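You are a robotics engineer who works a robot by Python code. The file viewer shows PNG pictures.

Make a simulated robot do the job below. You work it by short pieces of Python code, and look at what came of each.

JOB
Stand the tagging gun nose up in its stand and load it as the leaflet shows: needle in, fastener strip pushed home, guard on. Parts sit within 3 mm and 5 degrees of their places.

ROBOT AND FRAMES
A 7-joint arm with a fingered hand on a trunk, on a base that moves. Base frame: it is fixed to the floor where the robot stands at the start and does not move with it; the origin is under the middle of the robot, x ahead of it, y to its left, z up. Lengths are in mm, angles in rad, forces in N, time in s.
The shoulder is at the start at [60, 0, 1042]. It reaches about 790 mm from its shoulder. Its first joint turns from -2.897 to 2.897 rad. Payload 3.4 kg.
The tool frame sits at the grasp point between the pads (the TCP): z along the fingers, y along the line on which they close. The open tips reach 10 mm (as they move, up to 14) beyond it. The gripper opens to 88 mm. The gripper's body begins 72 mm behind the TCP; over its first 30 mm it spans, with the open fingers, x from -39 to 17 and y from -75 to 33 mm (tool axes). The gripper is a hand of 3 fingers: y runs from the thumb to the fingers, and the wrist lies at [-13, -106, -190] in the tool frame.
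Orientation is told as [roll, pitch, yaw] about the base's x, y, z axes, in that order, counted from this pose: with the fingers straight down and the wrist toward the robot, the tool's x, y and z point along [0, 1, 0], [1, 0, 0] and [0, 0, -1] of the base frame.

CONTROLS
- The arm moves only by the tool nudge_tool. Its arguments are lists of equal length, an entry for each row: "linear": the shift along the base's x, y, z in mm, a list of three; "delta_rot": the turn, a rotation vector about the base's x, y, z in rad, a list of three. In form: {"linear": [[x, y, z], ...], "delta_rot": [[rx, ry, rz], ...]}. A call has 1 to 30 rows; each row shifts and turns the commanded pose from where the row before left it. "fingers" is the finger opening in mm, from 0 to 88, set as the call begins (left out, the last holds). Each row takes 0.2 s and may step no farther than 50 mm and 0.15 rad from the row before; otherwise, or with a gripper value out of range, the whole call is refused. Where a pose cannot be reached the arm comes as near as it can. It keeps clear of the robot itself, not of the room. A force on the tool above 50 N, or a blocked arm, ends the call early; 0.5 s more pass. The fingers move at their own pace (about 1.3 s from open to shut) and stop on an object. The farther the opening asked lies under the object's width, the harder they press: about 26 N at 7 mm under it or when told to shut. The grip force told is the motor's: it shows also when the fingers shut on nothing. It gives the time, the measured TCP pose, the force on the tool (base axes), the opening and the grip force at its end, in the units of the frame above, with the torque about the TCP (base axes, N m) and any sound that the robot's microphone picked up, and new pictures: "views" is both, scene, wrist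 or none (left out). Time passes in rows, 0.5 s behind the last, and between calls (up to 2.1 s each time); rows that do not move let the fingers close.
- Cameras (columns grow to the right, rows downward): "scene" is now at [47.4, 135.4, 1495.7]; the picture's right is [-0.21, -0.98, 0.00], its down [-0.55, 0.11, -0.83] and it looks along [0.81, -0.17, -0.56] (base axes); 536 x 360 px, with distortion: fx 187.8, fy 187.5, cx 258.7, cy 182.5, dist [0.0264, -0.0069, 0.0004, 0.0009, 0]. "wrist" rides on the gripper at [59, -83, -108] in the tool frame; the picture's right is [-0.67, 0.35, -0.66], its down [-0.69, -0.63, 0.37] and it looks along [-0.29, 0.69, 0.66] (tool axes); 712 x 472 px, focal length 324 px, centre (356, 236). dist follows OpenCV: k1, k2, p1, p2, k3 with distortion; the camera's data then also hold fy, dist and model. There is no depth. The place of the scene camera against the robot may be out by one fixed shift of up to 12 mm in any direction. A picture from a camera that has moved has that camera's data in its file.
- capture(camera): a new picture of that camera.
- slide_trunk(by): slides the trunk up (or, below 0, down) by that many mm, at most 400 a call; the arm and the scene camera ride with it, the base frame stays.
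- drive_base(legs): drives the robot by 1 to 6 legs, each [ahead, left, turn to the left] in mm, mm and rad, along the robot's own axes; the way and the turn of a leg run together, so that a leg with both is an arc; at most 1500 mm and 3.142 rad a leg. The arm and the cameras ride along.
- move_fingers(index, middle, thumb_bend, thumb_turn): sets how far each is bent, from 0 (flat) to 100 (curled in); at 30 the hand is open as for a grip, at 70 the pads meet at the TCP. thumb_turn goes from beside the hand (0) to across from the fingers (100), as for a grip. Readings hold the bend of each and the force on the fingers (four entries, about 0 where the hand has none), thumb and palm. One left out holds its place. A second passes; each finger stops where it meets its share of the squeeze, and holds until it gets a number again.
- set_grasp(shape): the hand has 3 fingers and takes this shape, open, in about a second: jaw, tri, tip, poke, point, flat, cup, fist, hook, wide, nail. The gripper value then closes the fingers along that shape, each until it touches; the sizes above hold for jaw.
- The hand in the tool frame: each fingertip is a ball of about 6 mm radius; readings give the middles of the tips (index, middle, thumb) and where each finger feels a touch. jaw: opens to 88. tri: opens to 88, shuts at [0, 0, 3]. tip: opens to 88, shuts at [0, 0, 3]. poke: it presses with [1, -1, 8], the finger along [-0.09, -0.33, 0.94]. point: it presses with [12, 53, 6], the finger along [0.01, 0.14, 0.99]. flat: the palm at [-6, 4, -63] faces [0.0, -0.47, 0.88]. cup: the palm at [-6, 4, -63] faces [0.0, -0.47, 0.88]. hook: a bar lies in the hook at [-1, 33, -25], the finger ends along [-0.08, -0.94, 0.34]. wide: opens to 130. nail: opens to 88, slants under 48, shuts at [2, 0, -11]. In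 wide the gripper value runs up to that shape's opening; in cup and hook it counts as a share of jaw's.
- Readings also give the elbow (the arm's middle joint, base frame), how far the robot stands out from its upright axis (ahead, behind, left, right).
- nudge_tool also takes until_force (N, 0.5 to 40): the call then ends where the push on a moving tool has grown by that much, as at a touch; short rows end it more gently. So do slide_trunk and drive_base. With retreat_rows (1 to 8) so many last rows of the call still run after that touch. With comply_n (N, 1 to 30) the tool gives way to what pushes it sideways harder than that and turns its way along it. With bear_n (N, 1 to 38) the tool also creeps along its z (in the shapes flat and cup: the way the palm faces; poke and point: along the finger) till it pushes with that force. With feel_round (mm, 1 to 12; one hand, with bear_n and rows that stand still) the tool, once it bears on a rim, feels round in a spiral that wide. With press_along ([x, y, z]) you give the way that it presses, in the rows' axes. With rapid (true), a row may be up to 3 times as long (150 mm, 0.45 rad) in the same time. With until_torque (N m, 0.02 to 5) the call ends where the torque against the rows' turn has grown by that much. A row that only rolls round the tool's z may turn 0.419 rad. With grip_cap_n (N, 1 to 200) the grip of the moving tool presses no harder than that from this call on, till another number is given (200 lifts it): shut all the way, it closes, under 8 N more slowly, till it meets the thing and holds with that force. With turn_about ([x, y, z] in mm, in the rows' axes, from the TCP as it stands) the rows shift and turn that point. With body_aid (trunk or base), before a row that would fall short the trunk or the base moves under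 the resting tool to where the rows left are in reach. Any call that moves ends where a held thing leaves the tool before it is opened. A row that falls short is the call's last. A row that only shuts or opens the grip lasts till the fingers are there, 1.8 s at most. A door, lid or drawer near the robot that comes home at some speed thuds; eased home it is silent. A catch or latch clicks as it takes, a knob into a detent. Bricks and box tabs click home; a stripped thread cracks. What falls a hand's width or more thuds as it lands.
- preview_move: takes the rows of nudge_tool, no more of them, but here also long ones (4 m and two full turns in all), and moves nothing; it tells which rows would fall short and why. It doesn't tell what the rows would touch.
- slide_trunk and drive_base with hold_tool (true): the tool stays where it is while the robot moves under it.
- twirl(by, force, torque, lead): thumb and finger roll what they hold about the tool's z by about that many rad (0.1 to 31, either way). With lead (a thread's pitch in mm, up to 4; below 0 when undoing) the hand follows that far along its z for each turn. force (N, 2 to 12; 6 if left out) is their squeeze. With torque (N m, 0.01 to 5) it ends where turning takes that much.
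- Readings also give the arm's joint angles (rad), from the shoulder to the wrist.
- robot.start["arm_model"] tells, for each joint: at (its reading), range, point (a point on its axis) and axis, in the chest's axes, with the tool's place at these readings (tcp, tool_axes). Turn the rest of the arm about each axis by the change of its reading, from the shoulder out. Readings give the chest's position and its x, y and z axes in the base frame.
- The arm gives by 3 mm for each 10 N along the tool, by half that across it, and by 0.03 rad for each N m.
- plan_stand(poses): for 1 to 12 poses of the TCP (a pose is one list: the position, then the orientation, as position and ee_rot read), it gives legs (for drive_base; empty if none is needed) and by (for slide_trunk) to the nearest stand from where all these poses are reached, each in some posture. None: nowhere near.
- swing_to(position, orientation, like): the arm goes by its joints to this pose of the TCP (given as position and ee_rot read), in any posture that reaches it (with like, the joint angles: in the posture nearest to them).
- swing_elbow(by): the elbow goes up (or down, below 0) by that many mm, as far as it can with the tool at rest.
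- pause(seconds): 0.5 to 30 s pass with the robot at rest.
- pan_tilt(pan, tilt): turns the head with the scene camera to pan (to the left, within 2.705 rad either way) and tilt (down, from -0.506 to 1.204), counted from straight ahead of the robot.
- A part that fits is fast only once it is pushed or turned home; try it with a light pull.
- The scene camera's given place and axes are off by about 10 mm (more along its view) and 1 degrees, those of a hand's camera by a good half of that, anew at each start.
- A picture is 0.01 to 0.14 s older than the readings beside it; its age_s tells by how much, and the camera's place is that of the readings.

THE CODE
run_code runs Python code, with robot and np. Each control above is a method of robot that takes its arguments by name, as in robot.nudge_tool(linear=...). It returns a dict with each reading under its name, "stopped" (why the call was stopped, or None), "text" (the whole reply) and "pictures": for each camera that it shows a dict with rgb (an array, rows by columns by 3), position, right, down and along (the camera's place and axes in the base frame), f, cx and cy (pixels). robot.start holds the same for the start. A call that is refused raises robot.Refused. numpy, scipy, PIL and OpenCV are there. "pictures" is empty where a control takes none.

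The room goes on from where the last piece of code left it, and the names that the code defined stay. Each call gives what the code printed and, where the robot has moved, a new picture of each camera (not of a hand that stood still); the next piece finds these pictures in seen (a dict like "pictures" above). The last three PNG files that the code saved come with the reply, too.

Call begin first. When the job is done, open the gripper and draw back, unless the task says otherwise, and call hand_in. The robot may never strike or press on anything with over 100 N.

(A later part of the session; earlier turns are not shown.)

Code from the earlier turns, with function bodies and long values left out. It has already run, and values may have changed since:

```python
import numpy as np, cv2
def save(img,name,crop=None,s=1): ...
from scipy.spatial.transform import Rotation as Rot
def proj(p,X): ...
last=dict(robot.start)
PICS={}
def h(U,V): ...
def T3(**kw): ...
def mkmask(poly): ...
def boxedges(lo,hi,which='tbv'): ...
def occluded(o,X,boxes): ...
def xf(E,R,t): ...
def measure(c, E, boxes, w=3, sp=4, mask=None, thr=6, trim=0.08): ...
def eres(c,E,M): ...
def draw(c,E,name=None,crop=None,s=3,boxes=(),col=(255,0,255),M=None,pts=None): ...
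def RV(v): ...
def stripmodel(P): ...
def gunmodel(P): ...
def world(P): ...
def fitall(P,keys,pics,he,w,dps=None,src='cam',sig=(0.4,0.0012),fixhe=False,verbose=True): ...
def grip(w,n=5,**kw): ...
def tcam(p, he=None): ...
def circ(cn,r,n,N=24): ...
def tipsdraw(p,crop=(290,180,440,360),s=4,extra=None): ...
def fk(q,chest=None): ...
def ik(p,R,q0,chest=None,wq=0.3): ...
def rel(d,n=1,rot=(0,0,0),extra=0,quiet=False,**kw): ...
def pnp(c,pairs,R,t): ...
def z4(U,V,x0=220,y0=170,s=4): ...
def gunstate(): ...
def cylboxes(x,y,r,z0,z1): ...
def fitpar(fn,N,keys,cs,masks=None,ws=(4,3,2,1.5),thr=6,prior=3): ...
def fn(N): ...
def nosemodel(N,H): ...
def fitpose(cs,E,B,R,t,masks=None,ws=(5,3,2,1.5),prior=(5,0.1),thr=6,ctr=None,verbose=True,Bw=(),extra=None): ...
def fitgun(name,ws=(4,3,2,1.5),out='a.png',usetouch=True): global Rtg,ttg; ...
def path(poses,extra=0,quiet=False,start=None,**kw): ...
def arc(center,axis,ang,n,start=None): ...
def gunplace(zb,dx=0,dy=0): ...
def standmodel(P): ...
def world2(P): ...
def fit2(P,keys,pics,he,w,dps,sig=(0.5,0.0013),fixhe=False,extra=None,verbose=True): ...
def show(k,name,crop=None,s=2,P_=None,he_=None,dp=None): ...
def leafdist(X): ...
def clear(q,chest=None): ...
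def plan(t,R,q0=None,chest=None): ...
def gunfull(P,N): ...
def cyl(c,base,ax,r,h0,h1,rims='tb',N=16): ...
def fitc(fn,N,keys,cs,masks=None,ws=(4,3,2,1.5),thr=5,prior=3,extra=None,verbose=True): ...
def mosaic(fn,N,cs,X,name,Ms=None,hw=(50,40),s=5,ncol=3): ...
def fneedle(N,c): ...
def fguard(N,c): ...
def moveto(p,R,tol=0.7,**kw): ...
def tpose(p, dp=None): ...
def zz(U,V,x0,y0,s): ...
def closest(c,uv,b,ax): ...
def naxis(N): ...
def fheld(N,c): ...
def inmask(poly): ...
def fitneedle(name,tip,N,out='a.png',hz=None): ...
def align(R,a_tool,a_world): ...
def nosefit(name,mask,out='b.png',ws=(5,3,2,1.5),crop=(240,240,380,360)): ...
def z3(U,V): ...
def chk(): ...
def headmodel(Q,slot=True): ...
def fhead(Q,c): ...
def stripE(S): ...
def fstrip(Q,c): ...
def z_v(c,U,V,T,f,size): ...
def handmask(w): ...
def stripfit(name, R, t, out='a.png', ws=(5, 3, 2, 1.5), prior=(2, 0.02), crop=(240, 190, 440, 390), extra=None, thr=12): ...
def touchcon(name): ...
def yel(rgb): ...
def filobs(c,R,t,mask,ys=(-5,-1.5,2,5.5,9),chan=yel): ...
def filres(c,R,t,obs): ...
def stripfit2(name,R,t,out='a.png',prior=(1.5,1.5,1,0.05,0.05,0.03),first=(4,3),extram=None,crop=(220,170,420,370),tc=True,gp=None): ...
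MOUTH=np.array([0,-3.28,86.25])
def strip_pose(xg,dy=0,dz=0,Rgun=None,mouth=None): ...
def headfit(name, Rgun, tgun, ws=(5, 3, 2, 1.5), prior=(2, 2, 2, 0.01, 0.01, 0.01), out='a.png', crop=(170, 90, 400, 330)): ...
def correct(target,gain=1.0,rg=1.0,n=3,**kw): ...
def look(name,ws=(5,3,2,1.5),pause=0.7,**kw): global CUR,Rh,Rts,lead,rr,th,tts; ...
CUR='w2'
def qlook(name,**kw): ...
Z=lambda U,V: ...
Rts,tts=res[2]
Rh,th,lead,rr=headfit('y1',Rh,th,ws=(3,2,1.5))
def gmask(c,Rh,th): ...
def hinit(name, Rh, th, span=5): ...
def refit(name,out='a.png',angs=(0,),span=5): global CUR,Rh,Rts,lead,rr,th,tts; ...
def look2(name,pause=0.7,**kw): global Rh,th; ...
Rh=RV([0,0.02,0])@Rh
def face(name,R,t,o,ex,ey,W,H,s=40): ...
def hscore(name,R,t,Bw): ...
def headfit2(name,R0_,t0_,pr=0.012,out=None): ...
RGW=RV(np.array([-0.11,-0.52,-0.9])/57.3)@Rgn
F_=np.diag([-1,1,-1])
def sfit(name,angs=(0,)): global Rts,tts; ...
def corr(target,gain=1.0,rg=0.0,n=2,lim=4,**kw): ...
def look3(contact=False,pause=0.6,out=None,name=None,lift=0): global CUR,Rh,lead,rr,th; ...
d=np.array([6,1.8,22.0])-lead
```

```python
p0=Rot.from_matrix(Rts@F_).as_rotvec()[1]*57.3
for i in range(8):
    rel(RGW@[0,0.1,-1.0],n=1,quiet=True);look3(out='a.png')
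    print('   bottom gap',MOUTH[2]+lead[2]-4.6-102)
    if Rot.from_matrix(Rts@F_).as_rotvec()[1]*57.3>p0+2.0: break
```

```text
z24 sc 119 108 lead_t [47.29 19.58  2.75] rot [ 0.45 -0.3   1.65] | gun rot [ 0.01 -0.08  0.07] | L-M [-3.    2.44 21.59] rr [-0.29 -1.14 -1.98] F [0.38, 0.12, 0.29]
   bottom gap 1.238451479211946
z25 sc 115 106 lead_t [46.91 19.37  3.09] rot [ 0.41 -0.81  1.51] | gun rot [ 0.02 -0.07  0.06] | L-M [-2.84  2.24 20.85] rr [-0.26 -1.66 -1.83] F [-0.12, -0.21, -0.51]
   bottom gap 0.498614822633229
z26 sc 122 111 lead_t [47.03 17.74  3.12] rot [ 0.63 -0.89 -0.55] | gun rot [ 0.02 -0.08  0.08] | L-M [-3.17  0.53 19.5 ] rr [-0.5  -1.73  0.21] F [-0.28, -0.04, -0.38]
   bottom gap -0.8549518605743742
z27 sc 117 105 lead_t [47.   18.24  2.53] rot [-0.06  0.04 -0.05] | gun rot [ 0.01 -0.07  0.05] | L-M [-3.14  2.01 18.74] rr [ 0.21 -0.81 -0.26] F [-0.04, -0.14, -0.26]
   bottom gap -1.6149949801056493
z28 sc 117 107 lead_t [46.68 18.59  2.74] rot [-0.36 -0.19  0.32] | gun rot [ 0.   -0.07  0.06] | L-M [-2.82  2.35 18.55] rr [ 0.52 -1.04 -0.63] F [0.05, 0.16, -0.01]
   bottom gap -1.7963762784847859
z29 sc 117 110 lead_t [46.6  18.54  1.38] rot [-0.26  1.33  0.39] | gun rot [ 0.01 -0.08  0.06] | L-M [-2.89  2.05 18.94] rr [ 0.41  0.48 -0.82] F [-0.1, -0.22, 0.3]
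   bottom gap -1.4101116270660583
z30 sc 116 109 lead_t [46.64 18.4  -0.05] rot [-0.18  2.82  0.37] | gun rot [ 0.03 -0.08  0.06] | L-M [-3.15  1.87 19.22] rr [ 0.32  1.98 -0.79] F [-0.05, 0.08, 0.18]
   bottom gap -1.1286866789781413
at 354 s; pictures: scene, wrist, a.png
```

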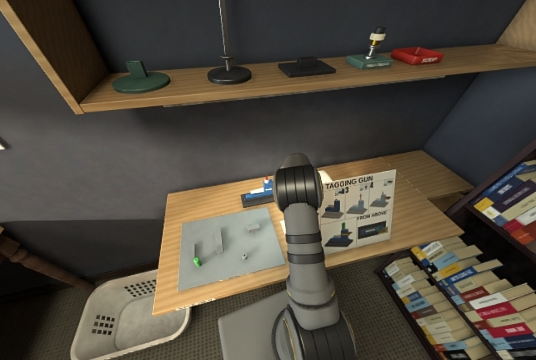

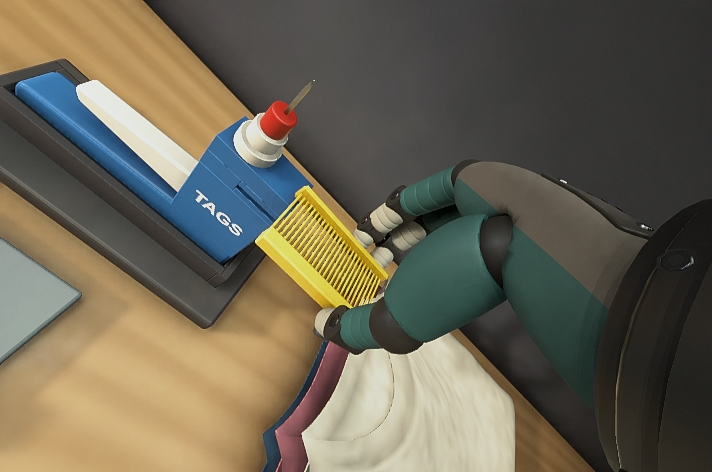

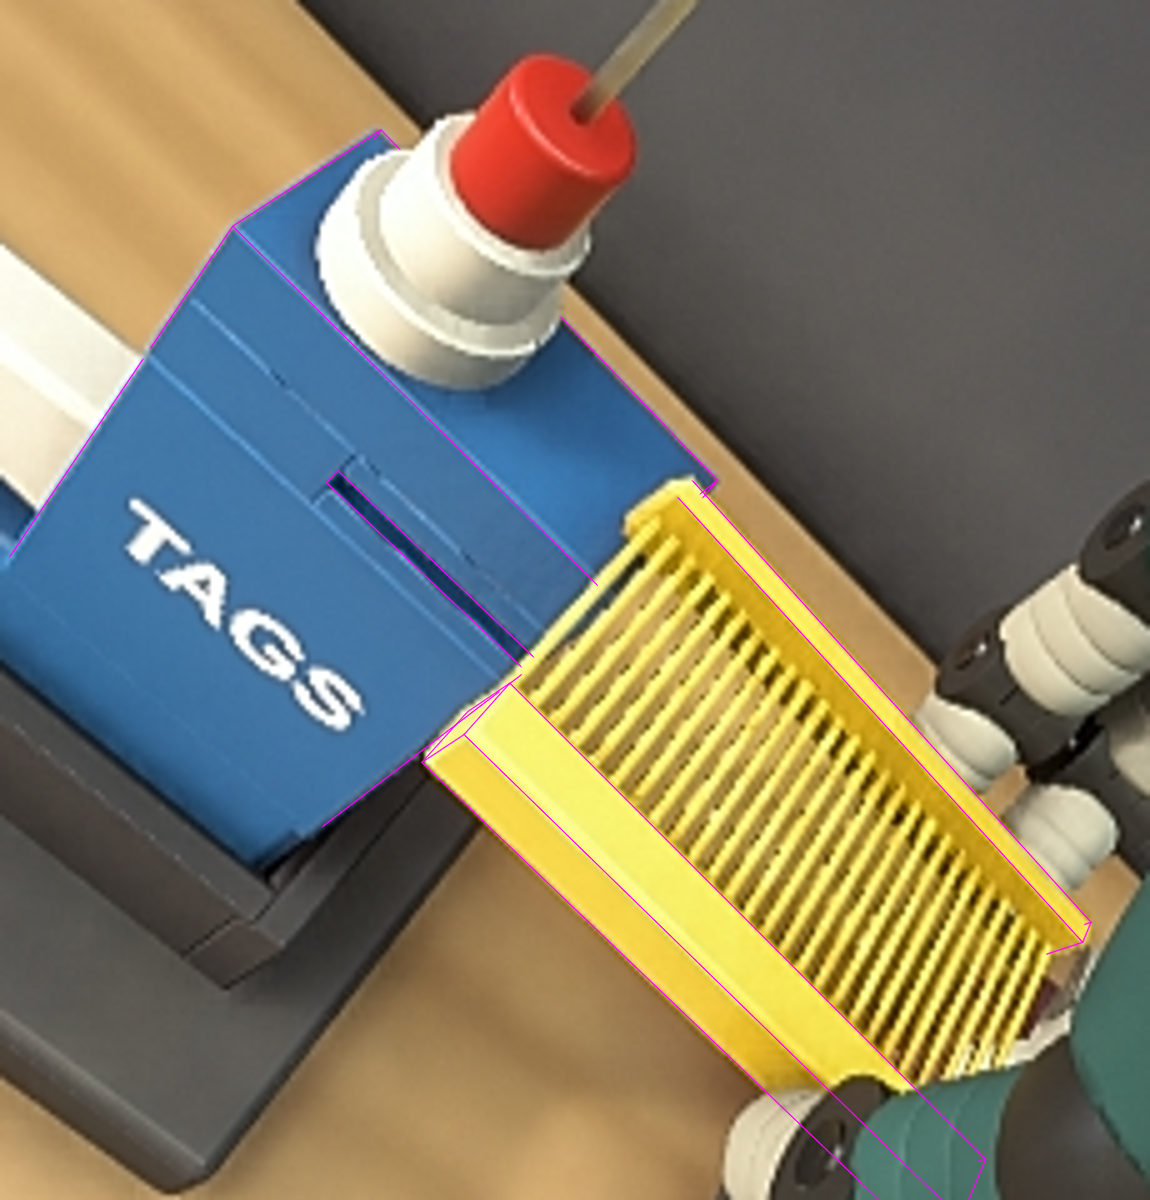

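```python
rel(RGW@[0,0,3],n=2,quiet=True)
rel(RGW@[10,0,0],n=3,quiet=True)
rel(RGW@[0,0,-22],n=6,quiet=True)
look3()
TG=np.array([1.7,-1.6])
corr([5,*TG],rg=0.9,n=4,lim=6);look3()
corr([2.6,*TG],rg=0,n=3,lim=6);look3(out='a.png')
```

```text
z31 sc 131 141 lead_t [47.52 19.73  2.09] rot [0.61 0.79 1.89] | gun rot [ 0.03 -0.03  0.08] | L-M [ 5.64  3.38 -2.81] rr [-0.46 -0.09 -2.23] F [0.13, 0.23, -0.15]
z32 sc 126 140 lead_t [47.53 17.83  2.43] rot [ 0.58  0.12 -0.37] | gun rot [ 0.02 -0.06  0.07] | L-M [ 6.45 -0.53 -2.71] rr [-0.43 -0.79  1.94] F [-0.56, -0.21, -0.49]
z33 sc 129 141 lead_t [47.63 18.3   2.46] rot [0.66 0.22 0.09] | gun rot [ 0.01 -0.02  0.04] | L-M [ 1.12  2.   -1.23] rr [-0.5  -0.73  1.56] F [-0.45, 0.23, -0.06]
at 362 s; pictures: scene, wrist, a.png
```

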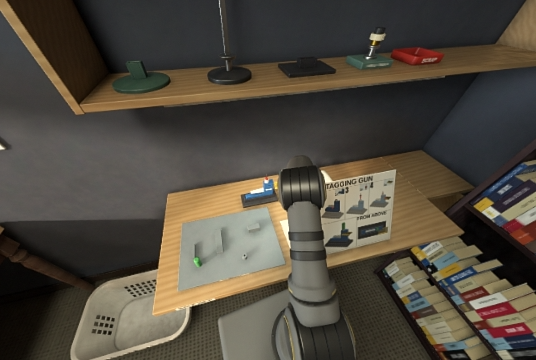

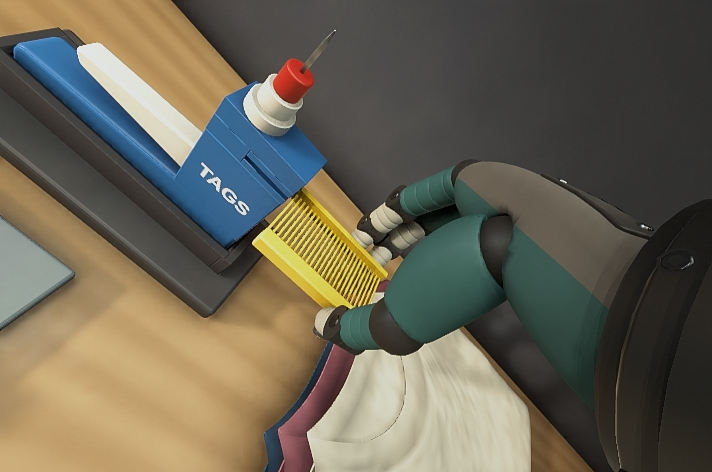

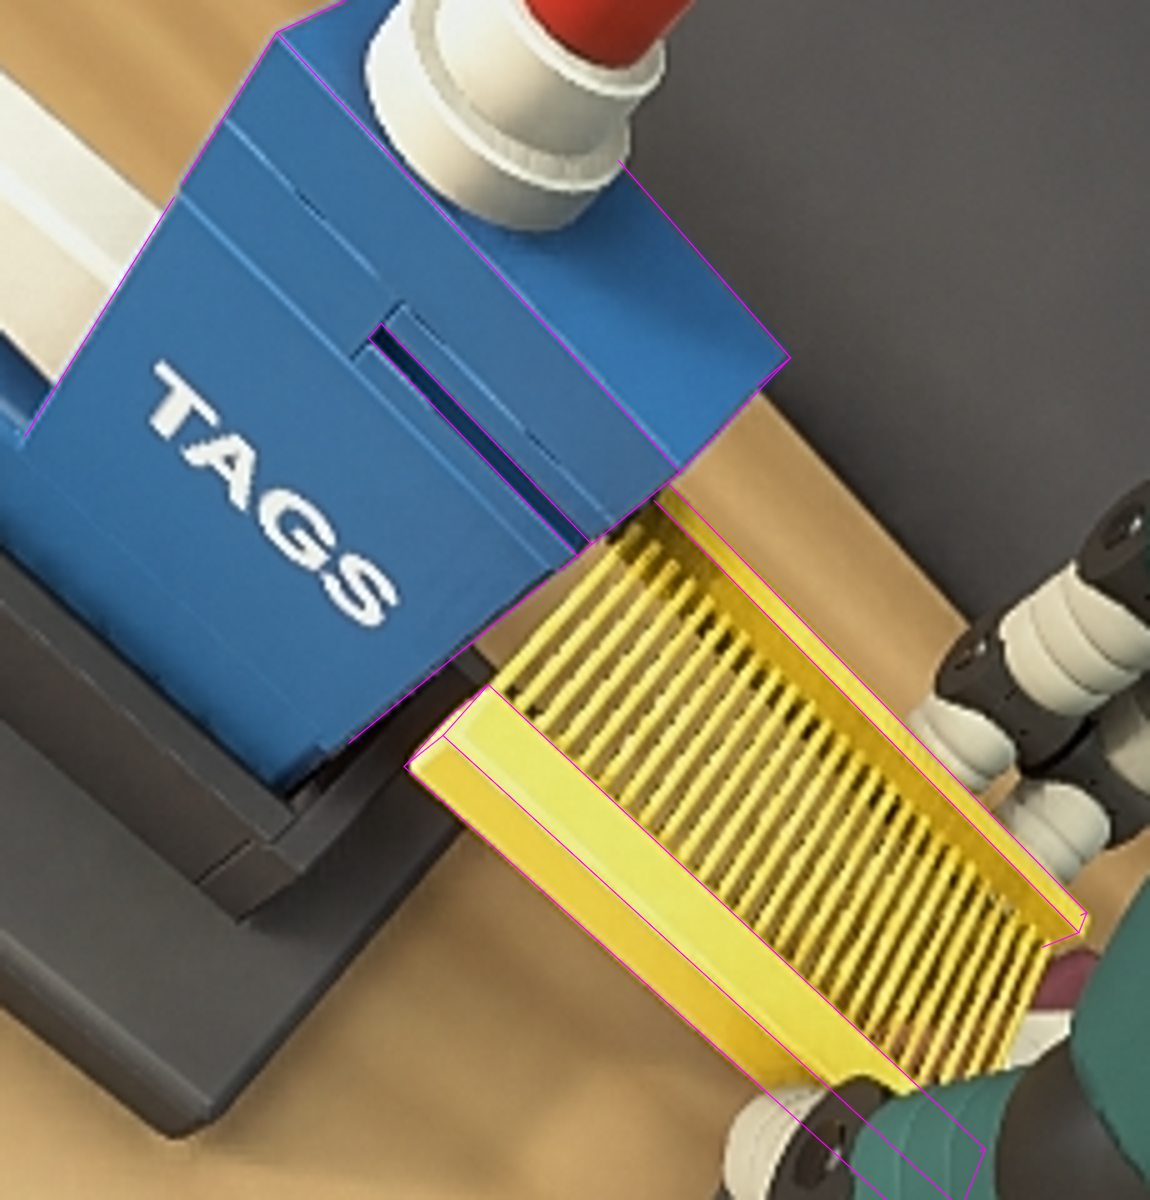

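```python
rel(RGW@[-3.5,-0.1,-0.2],n=4,quiet=True);look3(contact=True,out='a.png')
```

```text
z34 sc 123 142 lead_t [47.64 18.15  2.4 ] rot [ 0.69  0.23 -0.  ] | gun rot [ 0.21 -0.08  0.56] | L-M [-1.51  1.99 -1.95] rr [-0.73 -0.71  1.07] F [0.03, -0.37, 0.09]
at 363 s; pictures: scene, wrist, a.png
```

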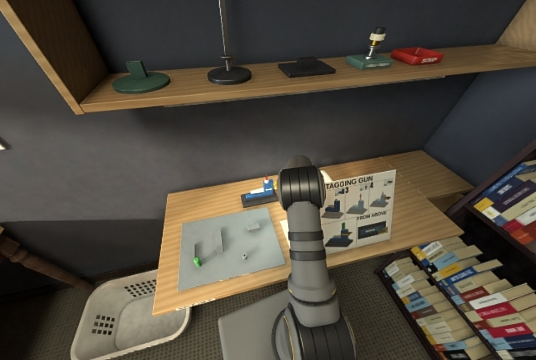

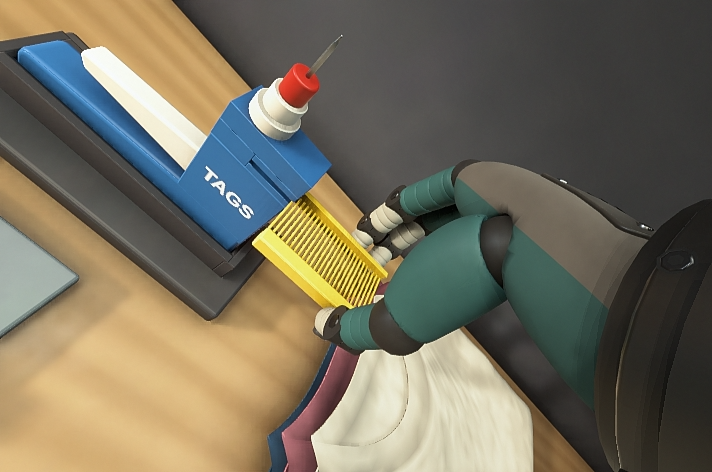

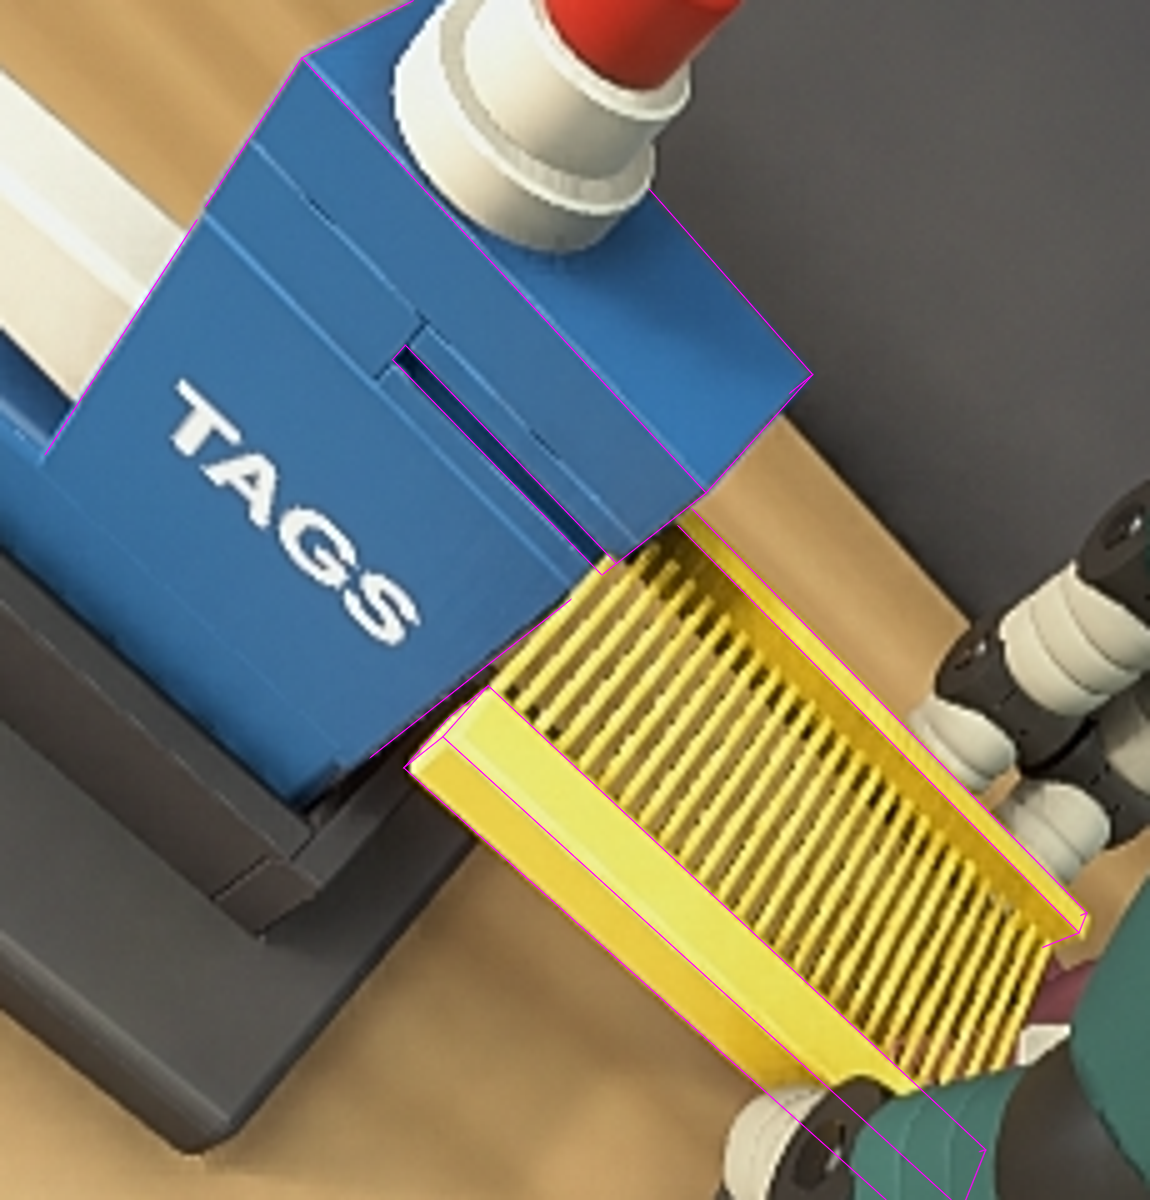

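```python
corr([-5.5,lead[1],lead[2]+0.2],rg=0.6,n=4,lim=6);look3(contact=True,out='a.png')
for i in range(2):
    if np.abs(last['mean force']).max()>0.9: break
    rel(RGW@[-4,0,0],n=4,quiet=True);look3(contact=True,out='a.png')
```

```text
z35 sc 105 122 lead_t [47.3  18.19  2.61] rot [ 0.59 -0.01 -0.02] | gun rot [-0.    0.21  0.83] | L-M [-5.63  1.8  -1.35] rr [ 0.14 -0.8   0.42] F [-0.22, 0.04, -0.27]
z36 sc 101 115 lead_t [47.3  18.15  2.62] rot [ 0.6  -0.02 -0.07] | gun rot [-0.17  0.04  0.66] | L-M [-9.52  1.92 -1.5 ] rr [ 0.3  -0.63  0.47] F [-0.08, -0.21, -0.21]
z37 sc 89 120 lead_t [44.95 18.03  2.24] rot [ 0.59  0.33 -0.14] | gun rot [-0.05  0.03  0.83] | L-M [-11.59   1.74  -1.22] rr [ 0.25 -0.38  0.49] F [-0.26, 0.26, -0.05]
at 369 s; pictures: scene, wrist, a.png
```

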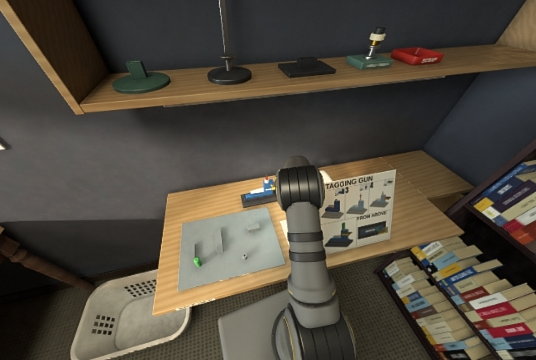

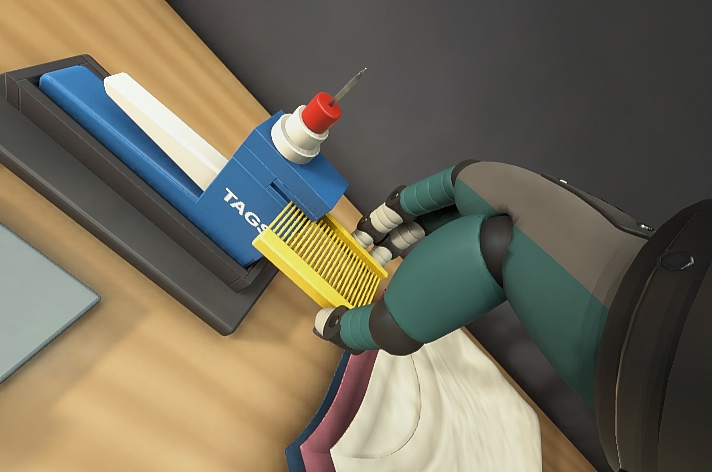

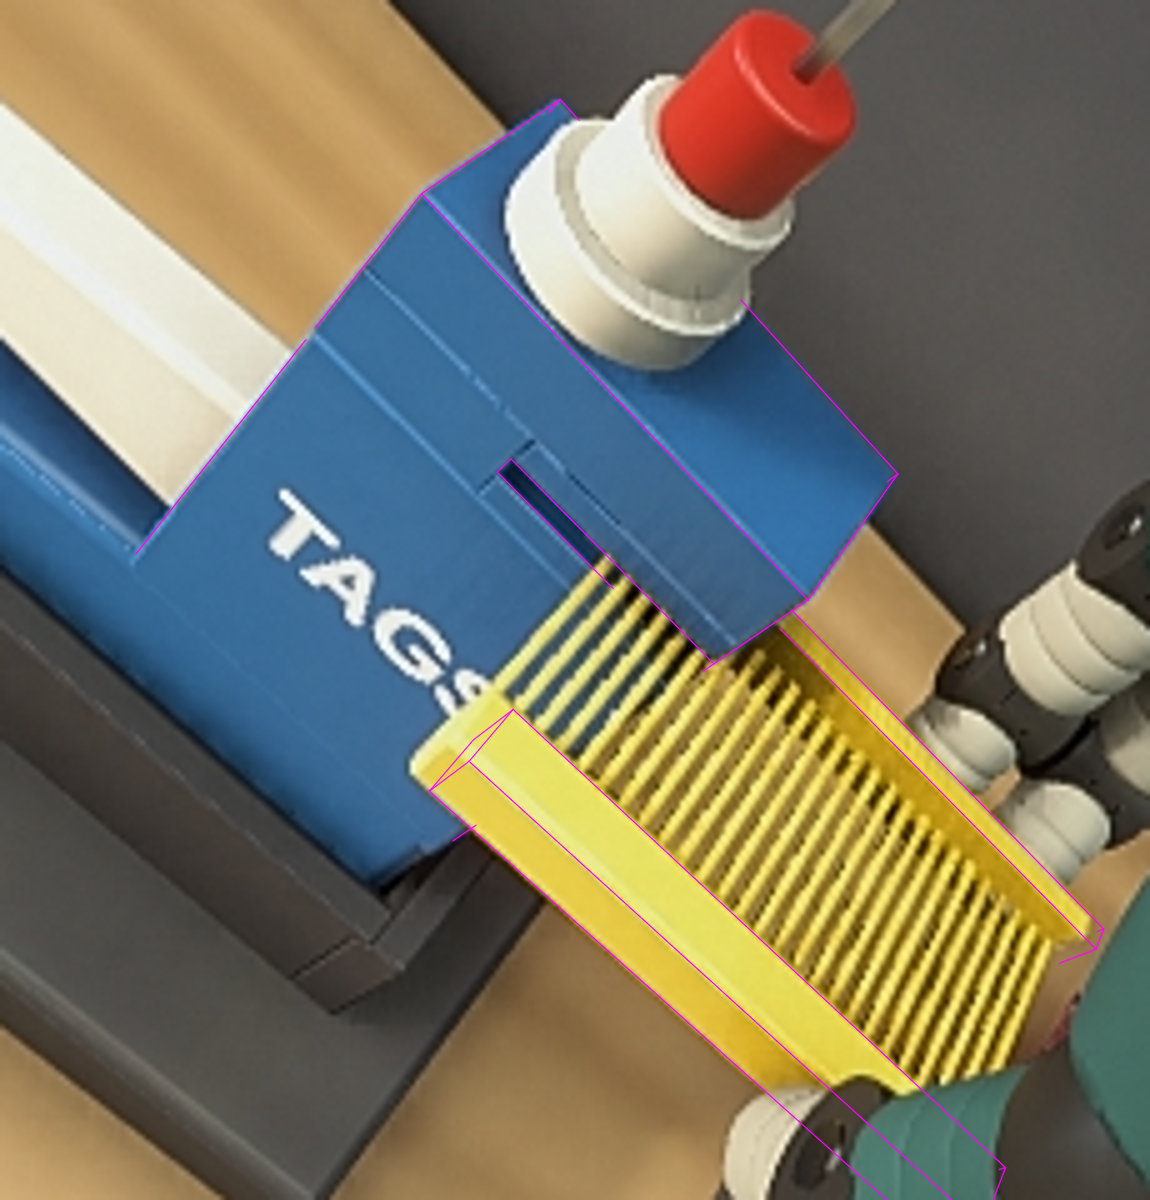

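```python
def gmask(c,Rh,th):
    m=np.ones((472,712),np.uint8)
    hull=cv2.convexHull(proj(c,xf(np.array(boxedges((-46,-10.5,85),(1,11.5,102))),Rh,th).reshape(-1,3)).astype(np.int32));cv2.fillConvexPoly(m,hull,0);return m
tts=tts+[2.35,0,0]
look3(contact=True,name='z37')
for i in range(2):
    if np.abs(last['mean force']).max()>0.9: break
    r=rel(RGW@[-4,0,0],n=4,quiet=True);print([l for l in r['text'].split('\n') if 'sound' in l.lower() or 'heard' in l.lower()]);look3(contact=True,out='a.png')
```

```text
z37 sc 105 118 lead_t [47.72 17.89  2.04] rot [ 0.69  0.36 -0.09] | gun rot [-0.08  0.02  0.81] | L-M [-14.37   1.6   -1.05] rr [ 0.18 -0.34  0.45] F [-0.26, 0.26, -0.05]
[]
z38 sc 99 109 lead_t [47.69 17.97  2.41] rot [ 0.43 -0.16 -0.06] | gun rot [0.02 0.17 0.95] | L-M [-18.68   1.7   -1.22] rr [ 0.34 -0.95  0.22] F [-0.08, -0.05, -0.17]
[]
z39 sc 97 113 lead_t [47.75 17.94  1.79] rot [ 0.35  0.47 -0.07] | gun rot [0.16 0.19 1.05] | L-M [-22.44   1.56  -0.93] rr [ 0.27 -0.35  0.13] F [-0.03, 0.19, -0.12]
at 372 s; pictures: scene, wrist, a.png
```

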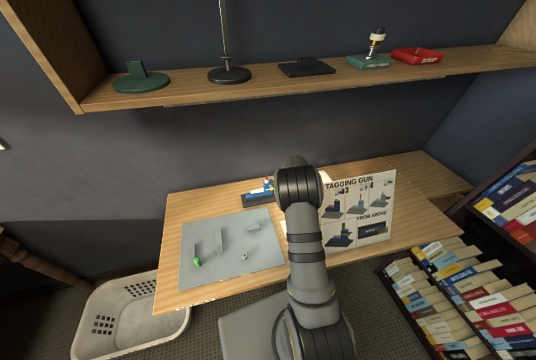

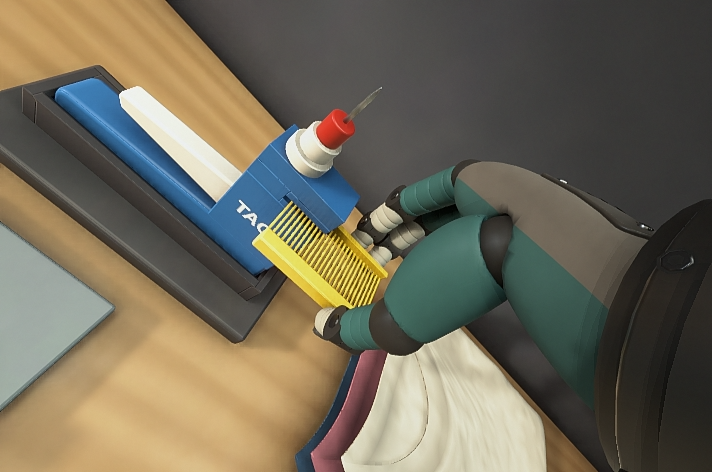

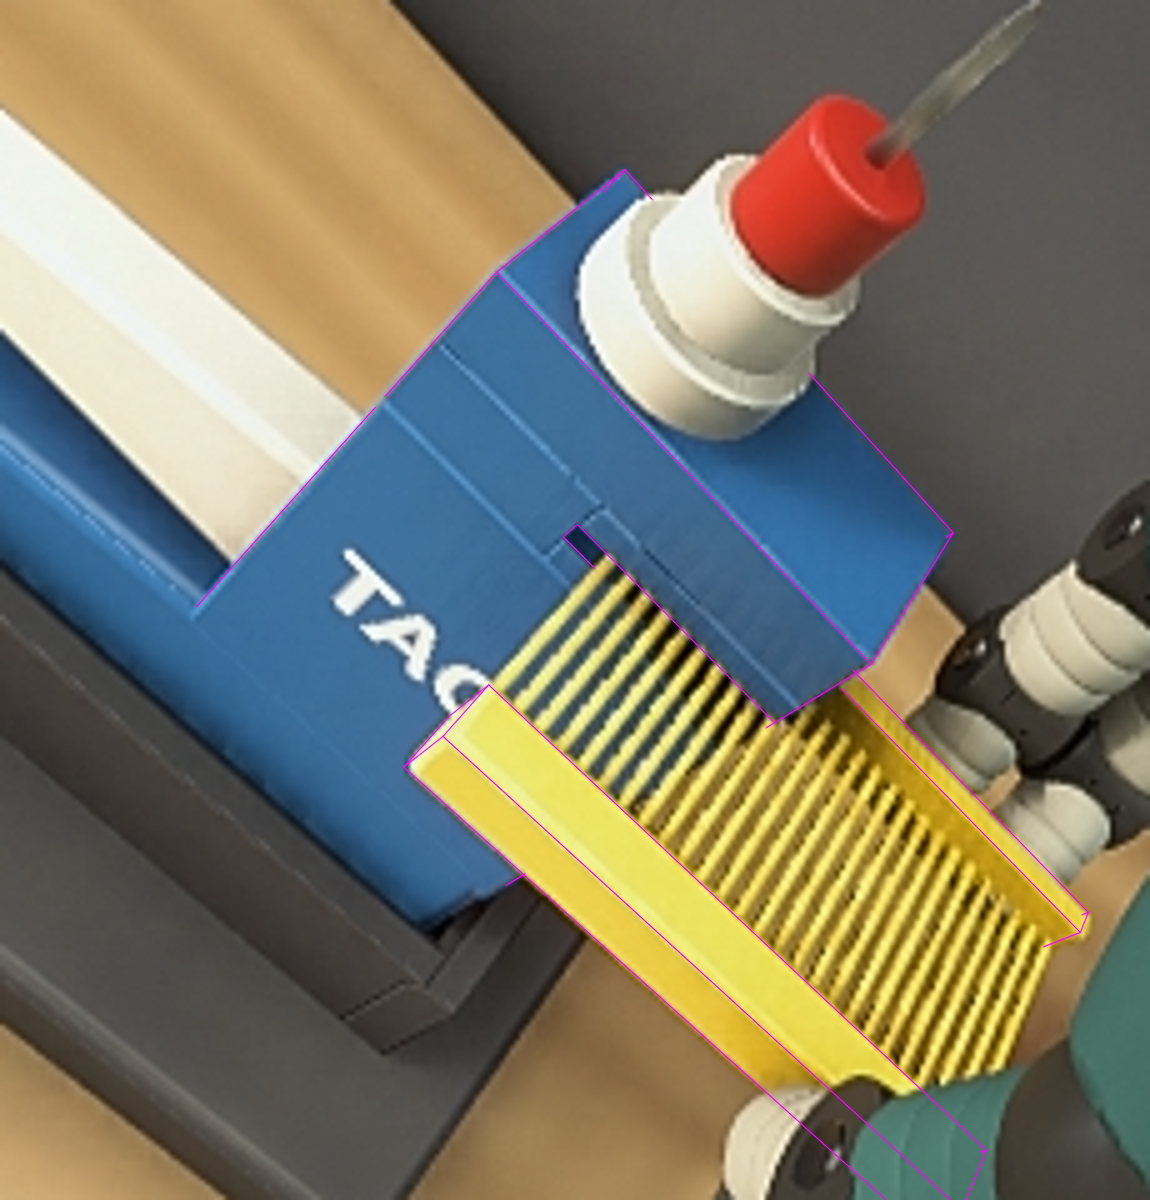

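```python
K0=set(last.keys())
for i in range(4):
    r=rel(RGW@[-1.4,0,0],n=2,quiet=True);print({k:r[k] for k in r if k not in K0},r['stopped']);look3(contact=True,out='a.png');print({k:last[k] for k in last if k not in K0})
    if np.abs(last['mean force']).max()>1.0: break
```

```text
{"joints allow a turn about the tool's z of": [0.698, -1.222]} None
z40 sc 94 111 lead_t [47.76 17.86  1.62] rot [ 0.1   0.51 -0.2 ] | gun rot [-0.09  0.2   1.02] | L-M [-23.67   1.67  -1.3 ] rr [ 0.78 -0.32  0.29] F [-0.03, 0.35, -0.04]
{}
{"joints allow a turn about the tool's z of": [0.698, -1.222]} None
z41 sc 97 109 lead_t [47.63 18.    1.3 ] rot [-0.46  0.71 -0.13] | gun rot [-0.28 -0.08  1.09] | L-M [-24.72   1.49  -0.96] rr [1.53 0.16 0.16] F [-0.23, -0.94, -0.41]
{}
{"joints allow a turn about the tool's z of": [0.698, -1.222]} None
z42 sc 95 116 lead_t [47.37 18.07  0.57] rot [-0.48  1.38  0.05] | gun rot [-0.31 -0.37  1.2 ] | L-M [-24.71   1.53  -1.03] rr [ 1.58  1.12 -0.13] F [-0.48, -1.58, -0.05]
{}
at 376 s; pictures: scene, wrist, a.png
```

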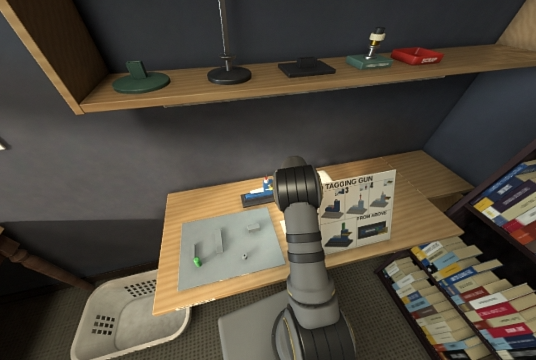

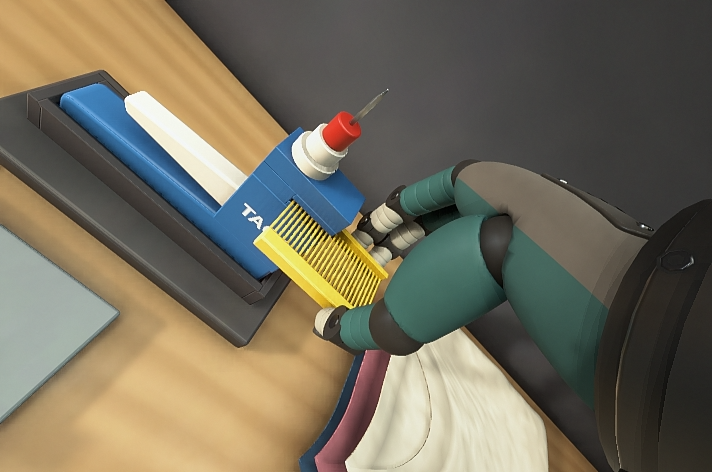

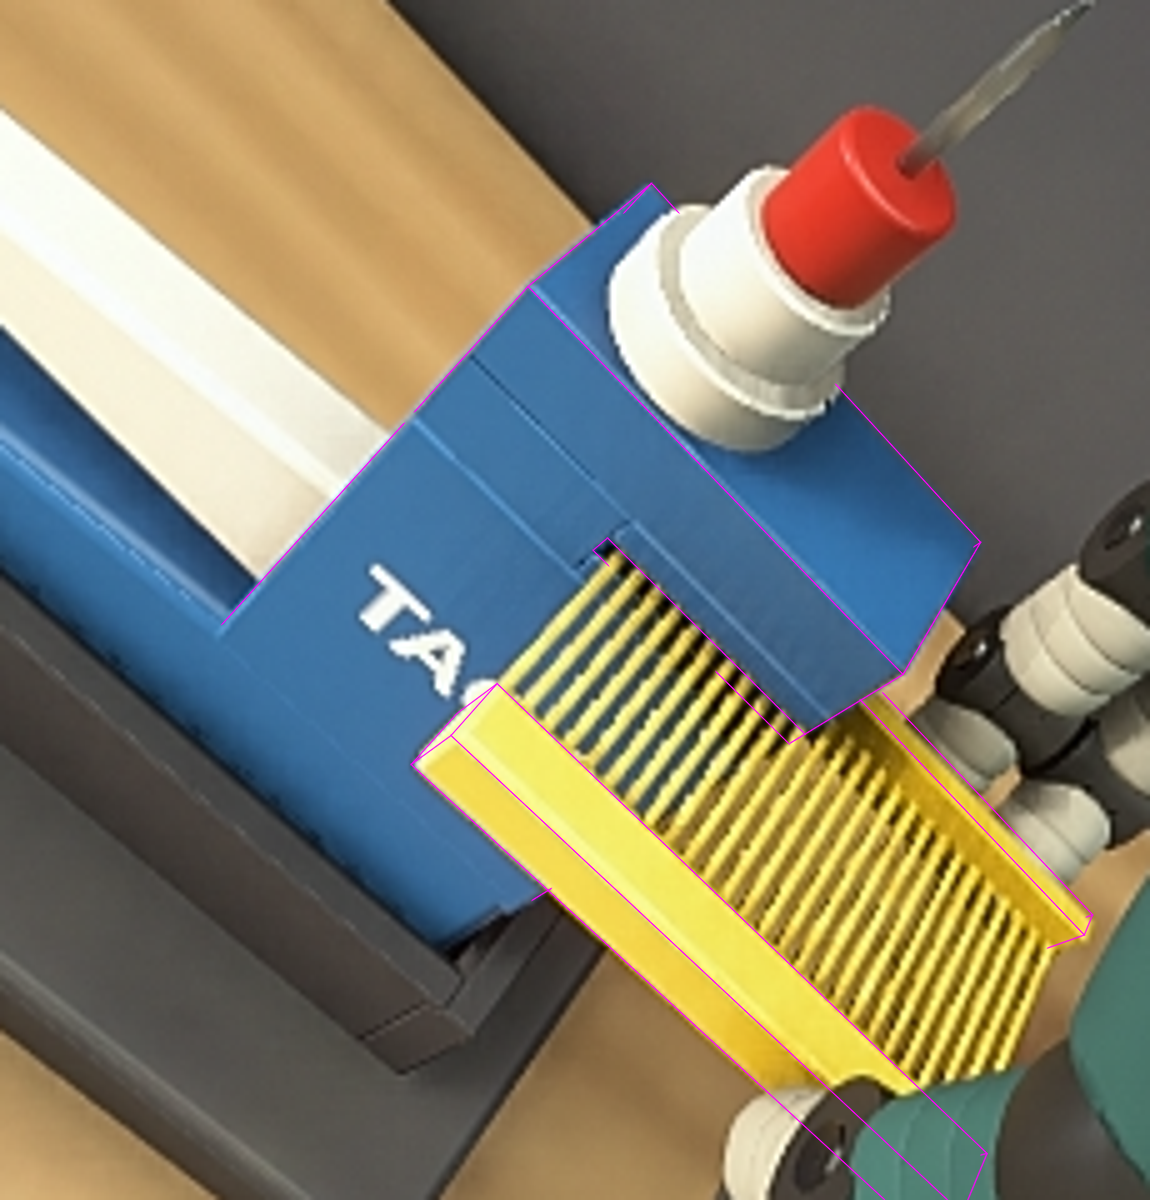

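```python
print(last['text'])
for i in range(3):
    r=rel(RGW@[1.5,0,0],n=2,quiet=True);look3(contact=True,out='a.png')
```

```text
time: 375.7
position: [694.3, -333.0, 901.9]
ee_rot: [-0.012, -0.023, -0.099]
ft_force: [0.3, -2.0, 0.5]
mean force: [-0.48, -1.58, -0.05]
moment: [-0.01, -0.02, -0.02]
gripper_width: 32.1
grip_force: 9.7
shape: tri
bend: [54.0, 56.0, 55.0, 100.0]
finger forces: [4.6, 4.4, 0.0, 0.1, 9.2, 0.0]
fingertips: [[6.7, 22.7, 2.6], [-7.4, 22.1, 2.5], [0.6, -21.6, 1.8]]
touch: [[7.7, 18.5, 2.6], [-7.7, 19.0, 3.9], [-0.6, -18.3, 2.5]]
joint angles: [0.15, 0.787, -0.319, 1.546, -1.96, -0.37, 1.897]
elbow: [364.1, -197.3, 1268.4]
trunk travel left (down, up): [-580.0, 10.0]
robot x, y, heading: [98.1, -156.5, 0.001]
stands out: [645.0, 246.0, 266.0, 264.0]
chest position: [101.1, -157.3, 1106.8]
chest axes: [[1.0, -0.0029, 0.0001], [0.0029, 1.0, 0.0], [-0.0001, 0.0, 1.0]]
head pan, tilt: [-0.349, 0.798]
z43 sc 95 115 lead_t [47.55 18.06  1.33] rot [-0.2   0.69  0.03] | gun rot [-0.34 -0.46  1.17] | L-M [-24.76   1.56  -1.24] rr [ 1.33  0.53 -0.08] F [-0.24, -1.34, -0.2]
z44 sc 96 114 lead_t [47.74 18.19  2.03] rot [-0.79 -0.19  1.04] | gun rot [-0.08  0.17  1.28] | L-M [-24.52   1.75  -1.27] rr [ 1.73 -0.97 -1.15] F [-0.31, -0.08, -0.03]
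z45 sc 94 110 lead_t [47.71 17.55  1.68] rot [-0.45  0.66 -0.  ] | gun rot [0.13 0.18 1.14] | L-M [-22.09   1.55  -0.8 ] rr [ 1.05 -0.15 -0.07] F [0.04, 0.13, -0.12]
at 379 s; pictures: scene, wrist, a.png
```

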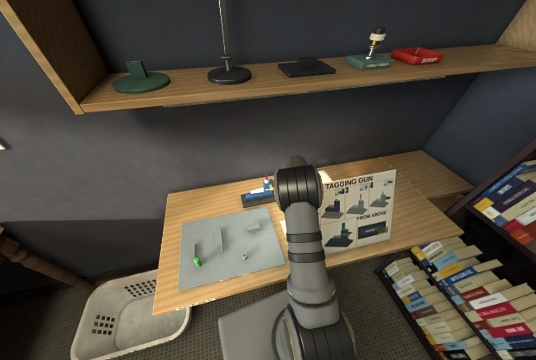

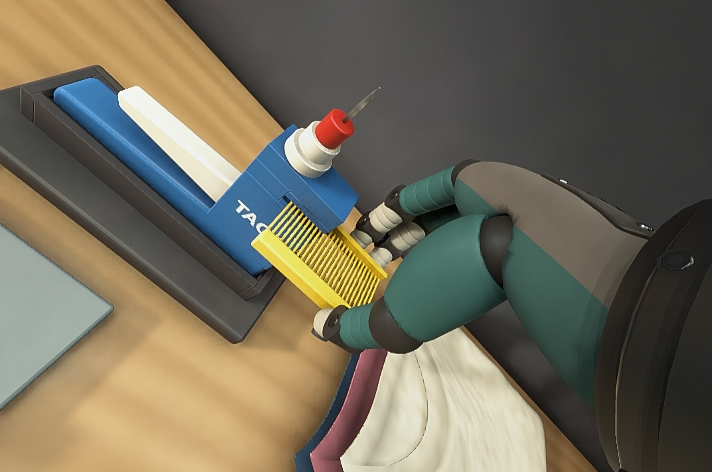

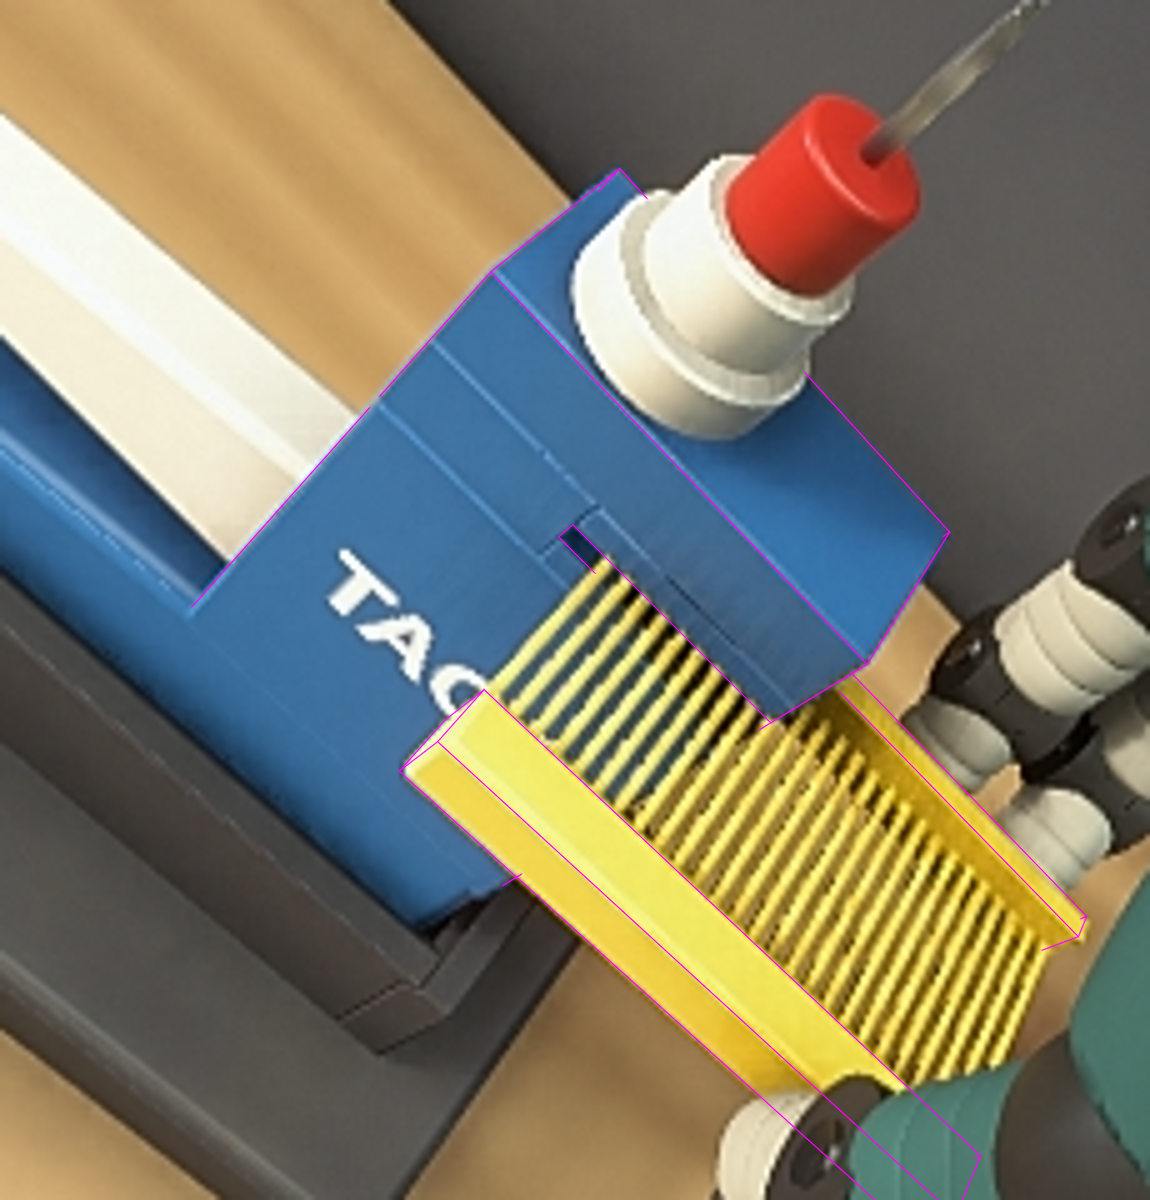

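```python
rel(RGW@[-2.0,0,0],n=2,quiet=True);look3(contact=True)
for i in range(4):
    if last['mean force'][1]<-0.7: break
    r=rel(RGW@[-0.8,0,0],n=1,quiet=True);look3(contact=True,out='a.png')
```

```text
z46 sc 101 108 lead_t [47.7  17.64  2.44] rot [-0.66 -0.25  0.03] | gun rot [0.09 0.21 1.18] | L-M [-23.63   0.84  -1.11] rr [ 1.3  -1.08 -0.15] F [0.09, 0.32, -0.11]
z47 sc 96 103 lead_t [47.71 17.57  1.66] rot [-0.69  0.62 -0.05] | gun rot [-0.09  0.12  0.95] | L-M [-23.9    0.8   -0.74] rr [ 1.51 -0.13  0.17] F [0.24, -0.01, 0.1]
z48 sc 96 103 lead_t [47.61 17.57  1.22] rot [-0.83  1.1  -0.08] | gun rot [-0.05  0.13  1.12] | L-M [-24.68   0.93  -0.63] rr [1.6  0.34 0.03] F [-0.2, -0.66, -0.1]
z49 sc 97 118 lead_t [47.41 17.37  0.83] rot [-0.88  1.45 -0.24] | gun rot [-0.08 -0.3   1.11] | L-M [-24.63   1.    -0.48] rr [1.69 1.12 0.21] F [-0.65, -1.5, -0.15]
at 384 s; pictures: scene, wrist, a.png
```

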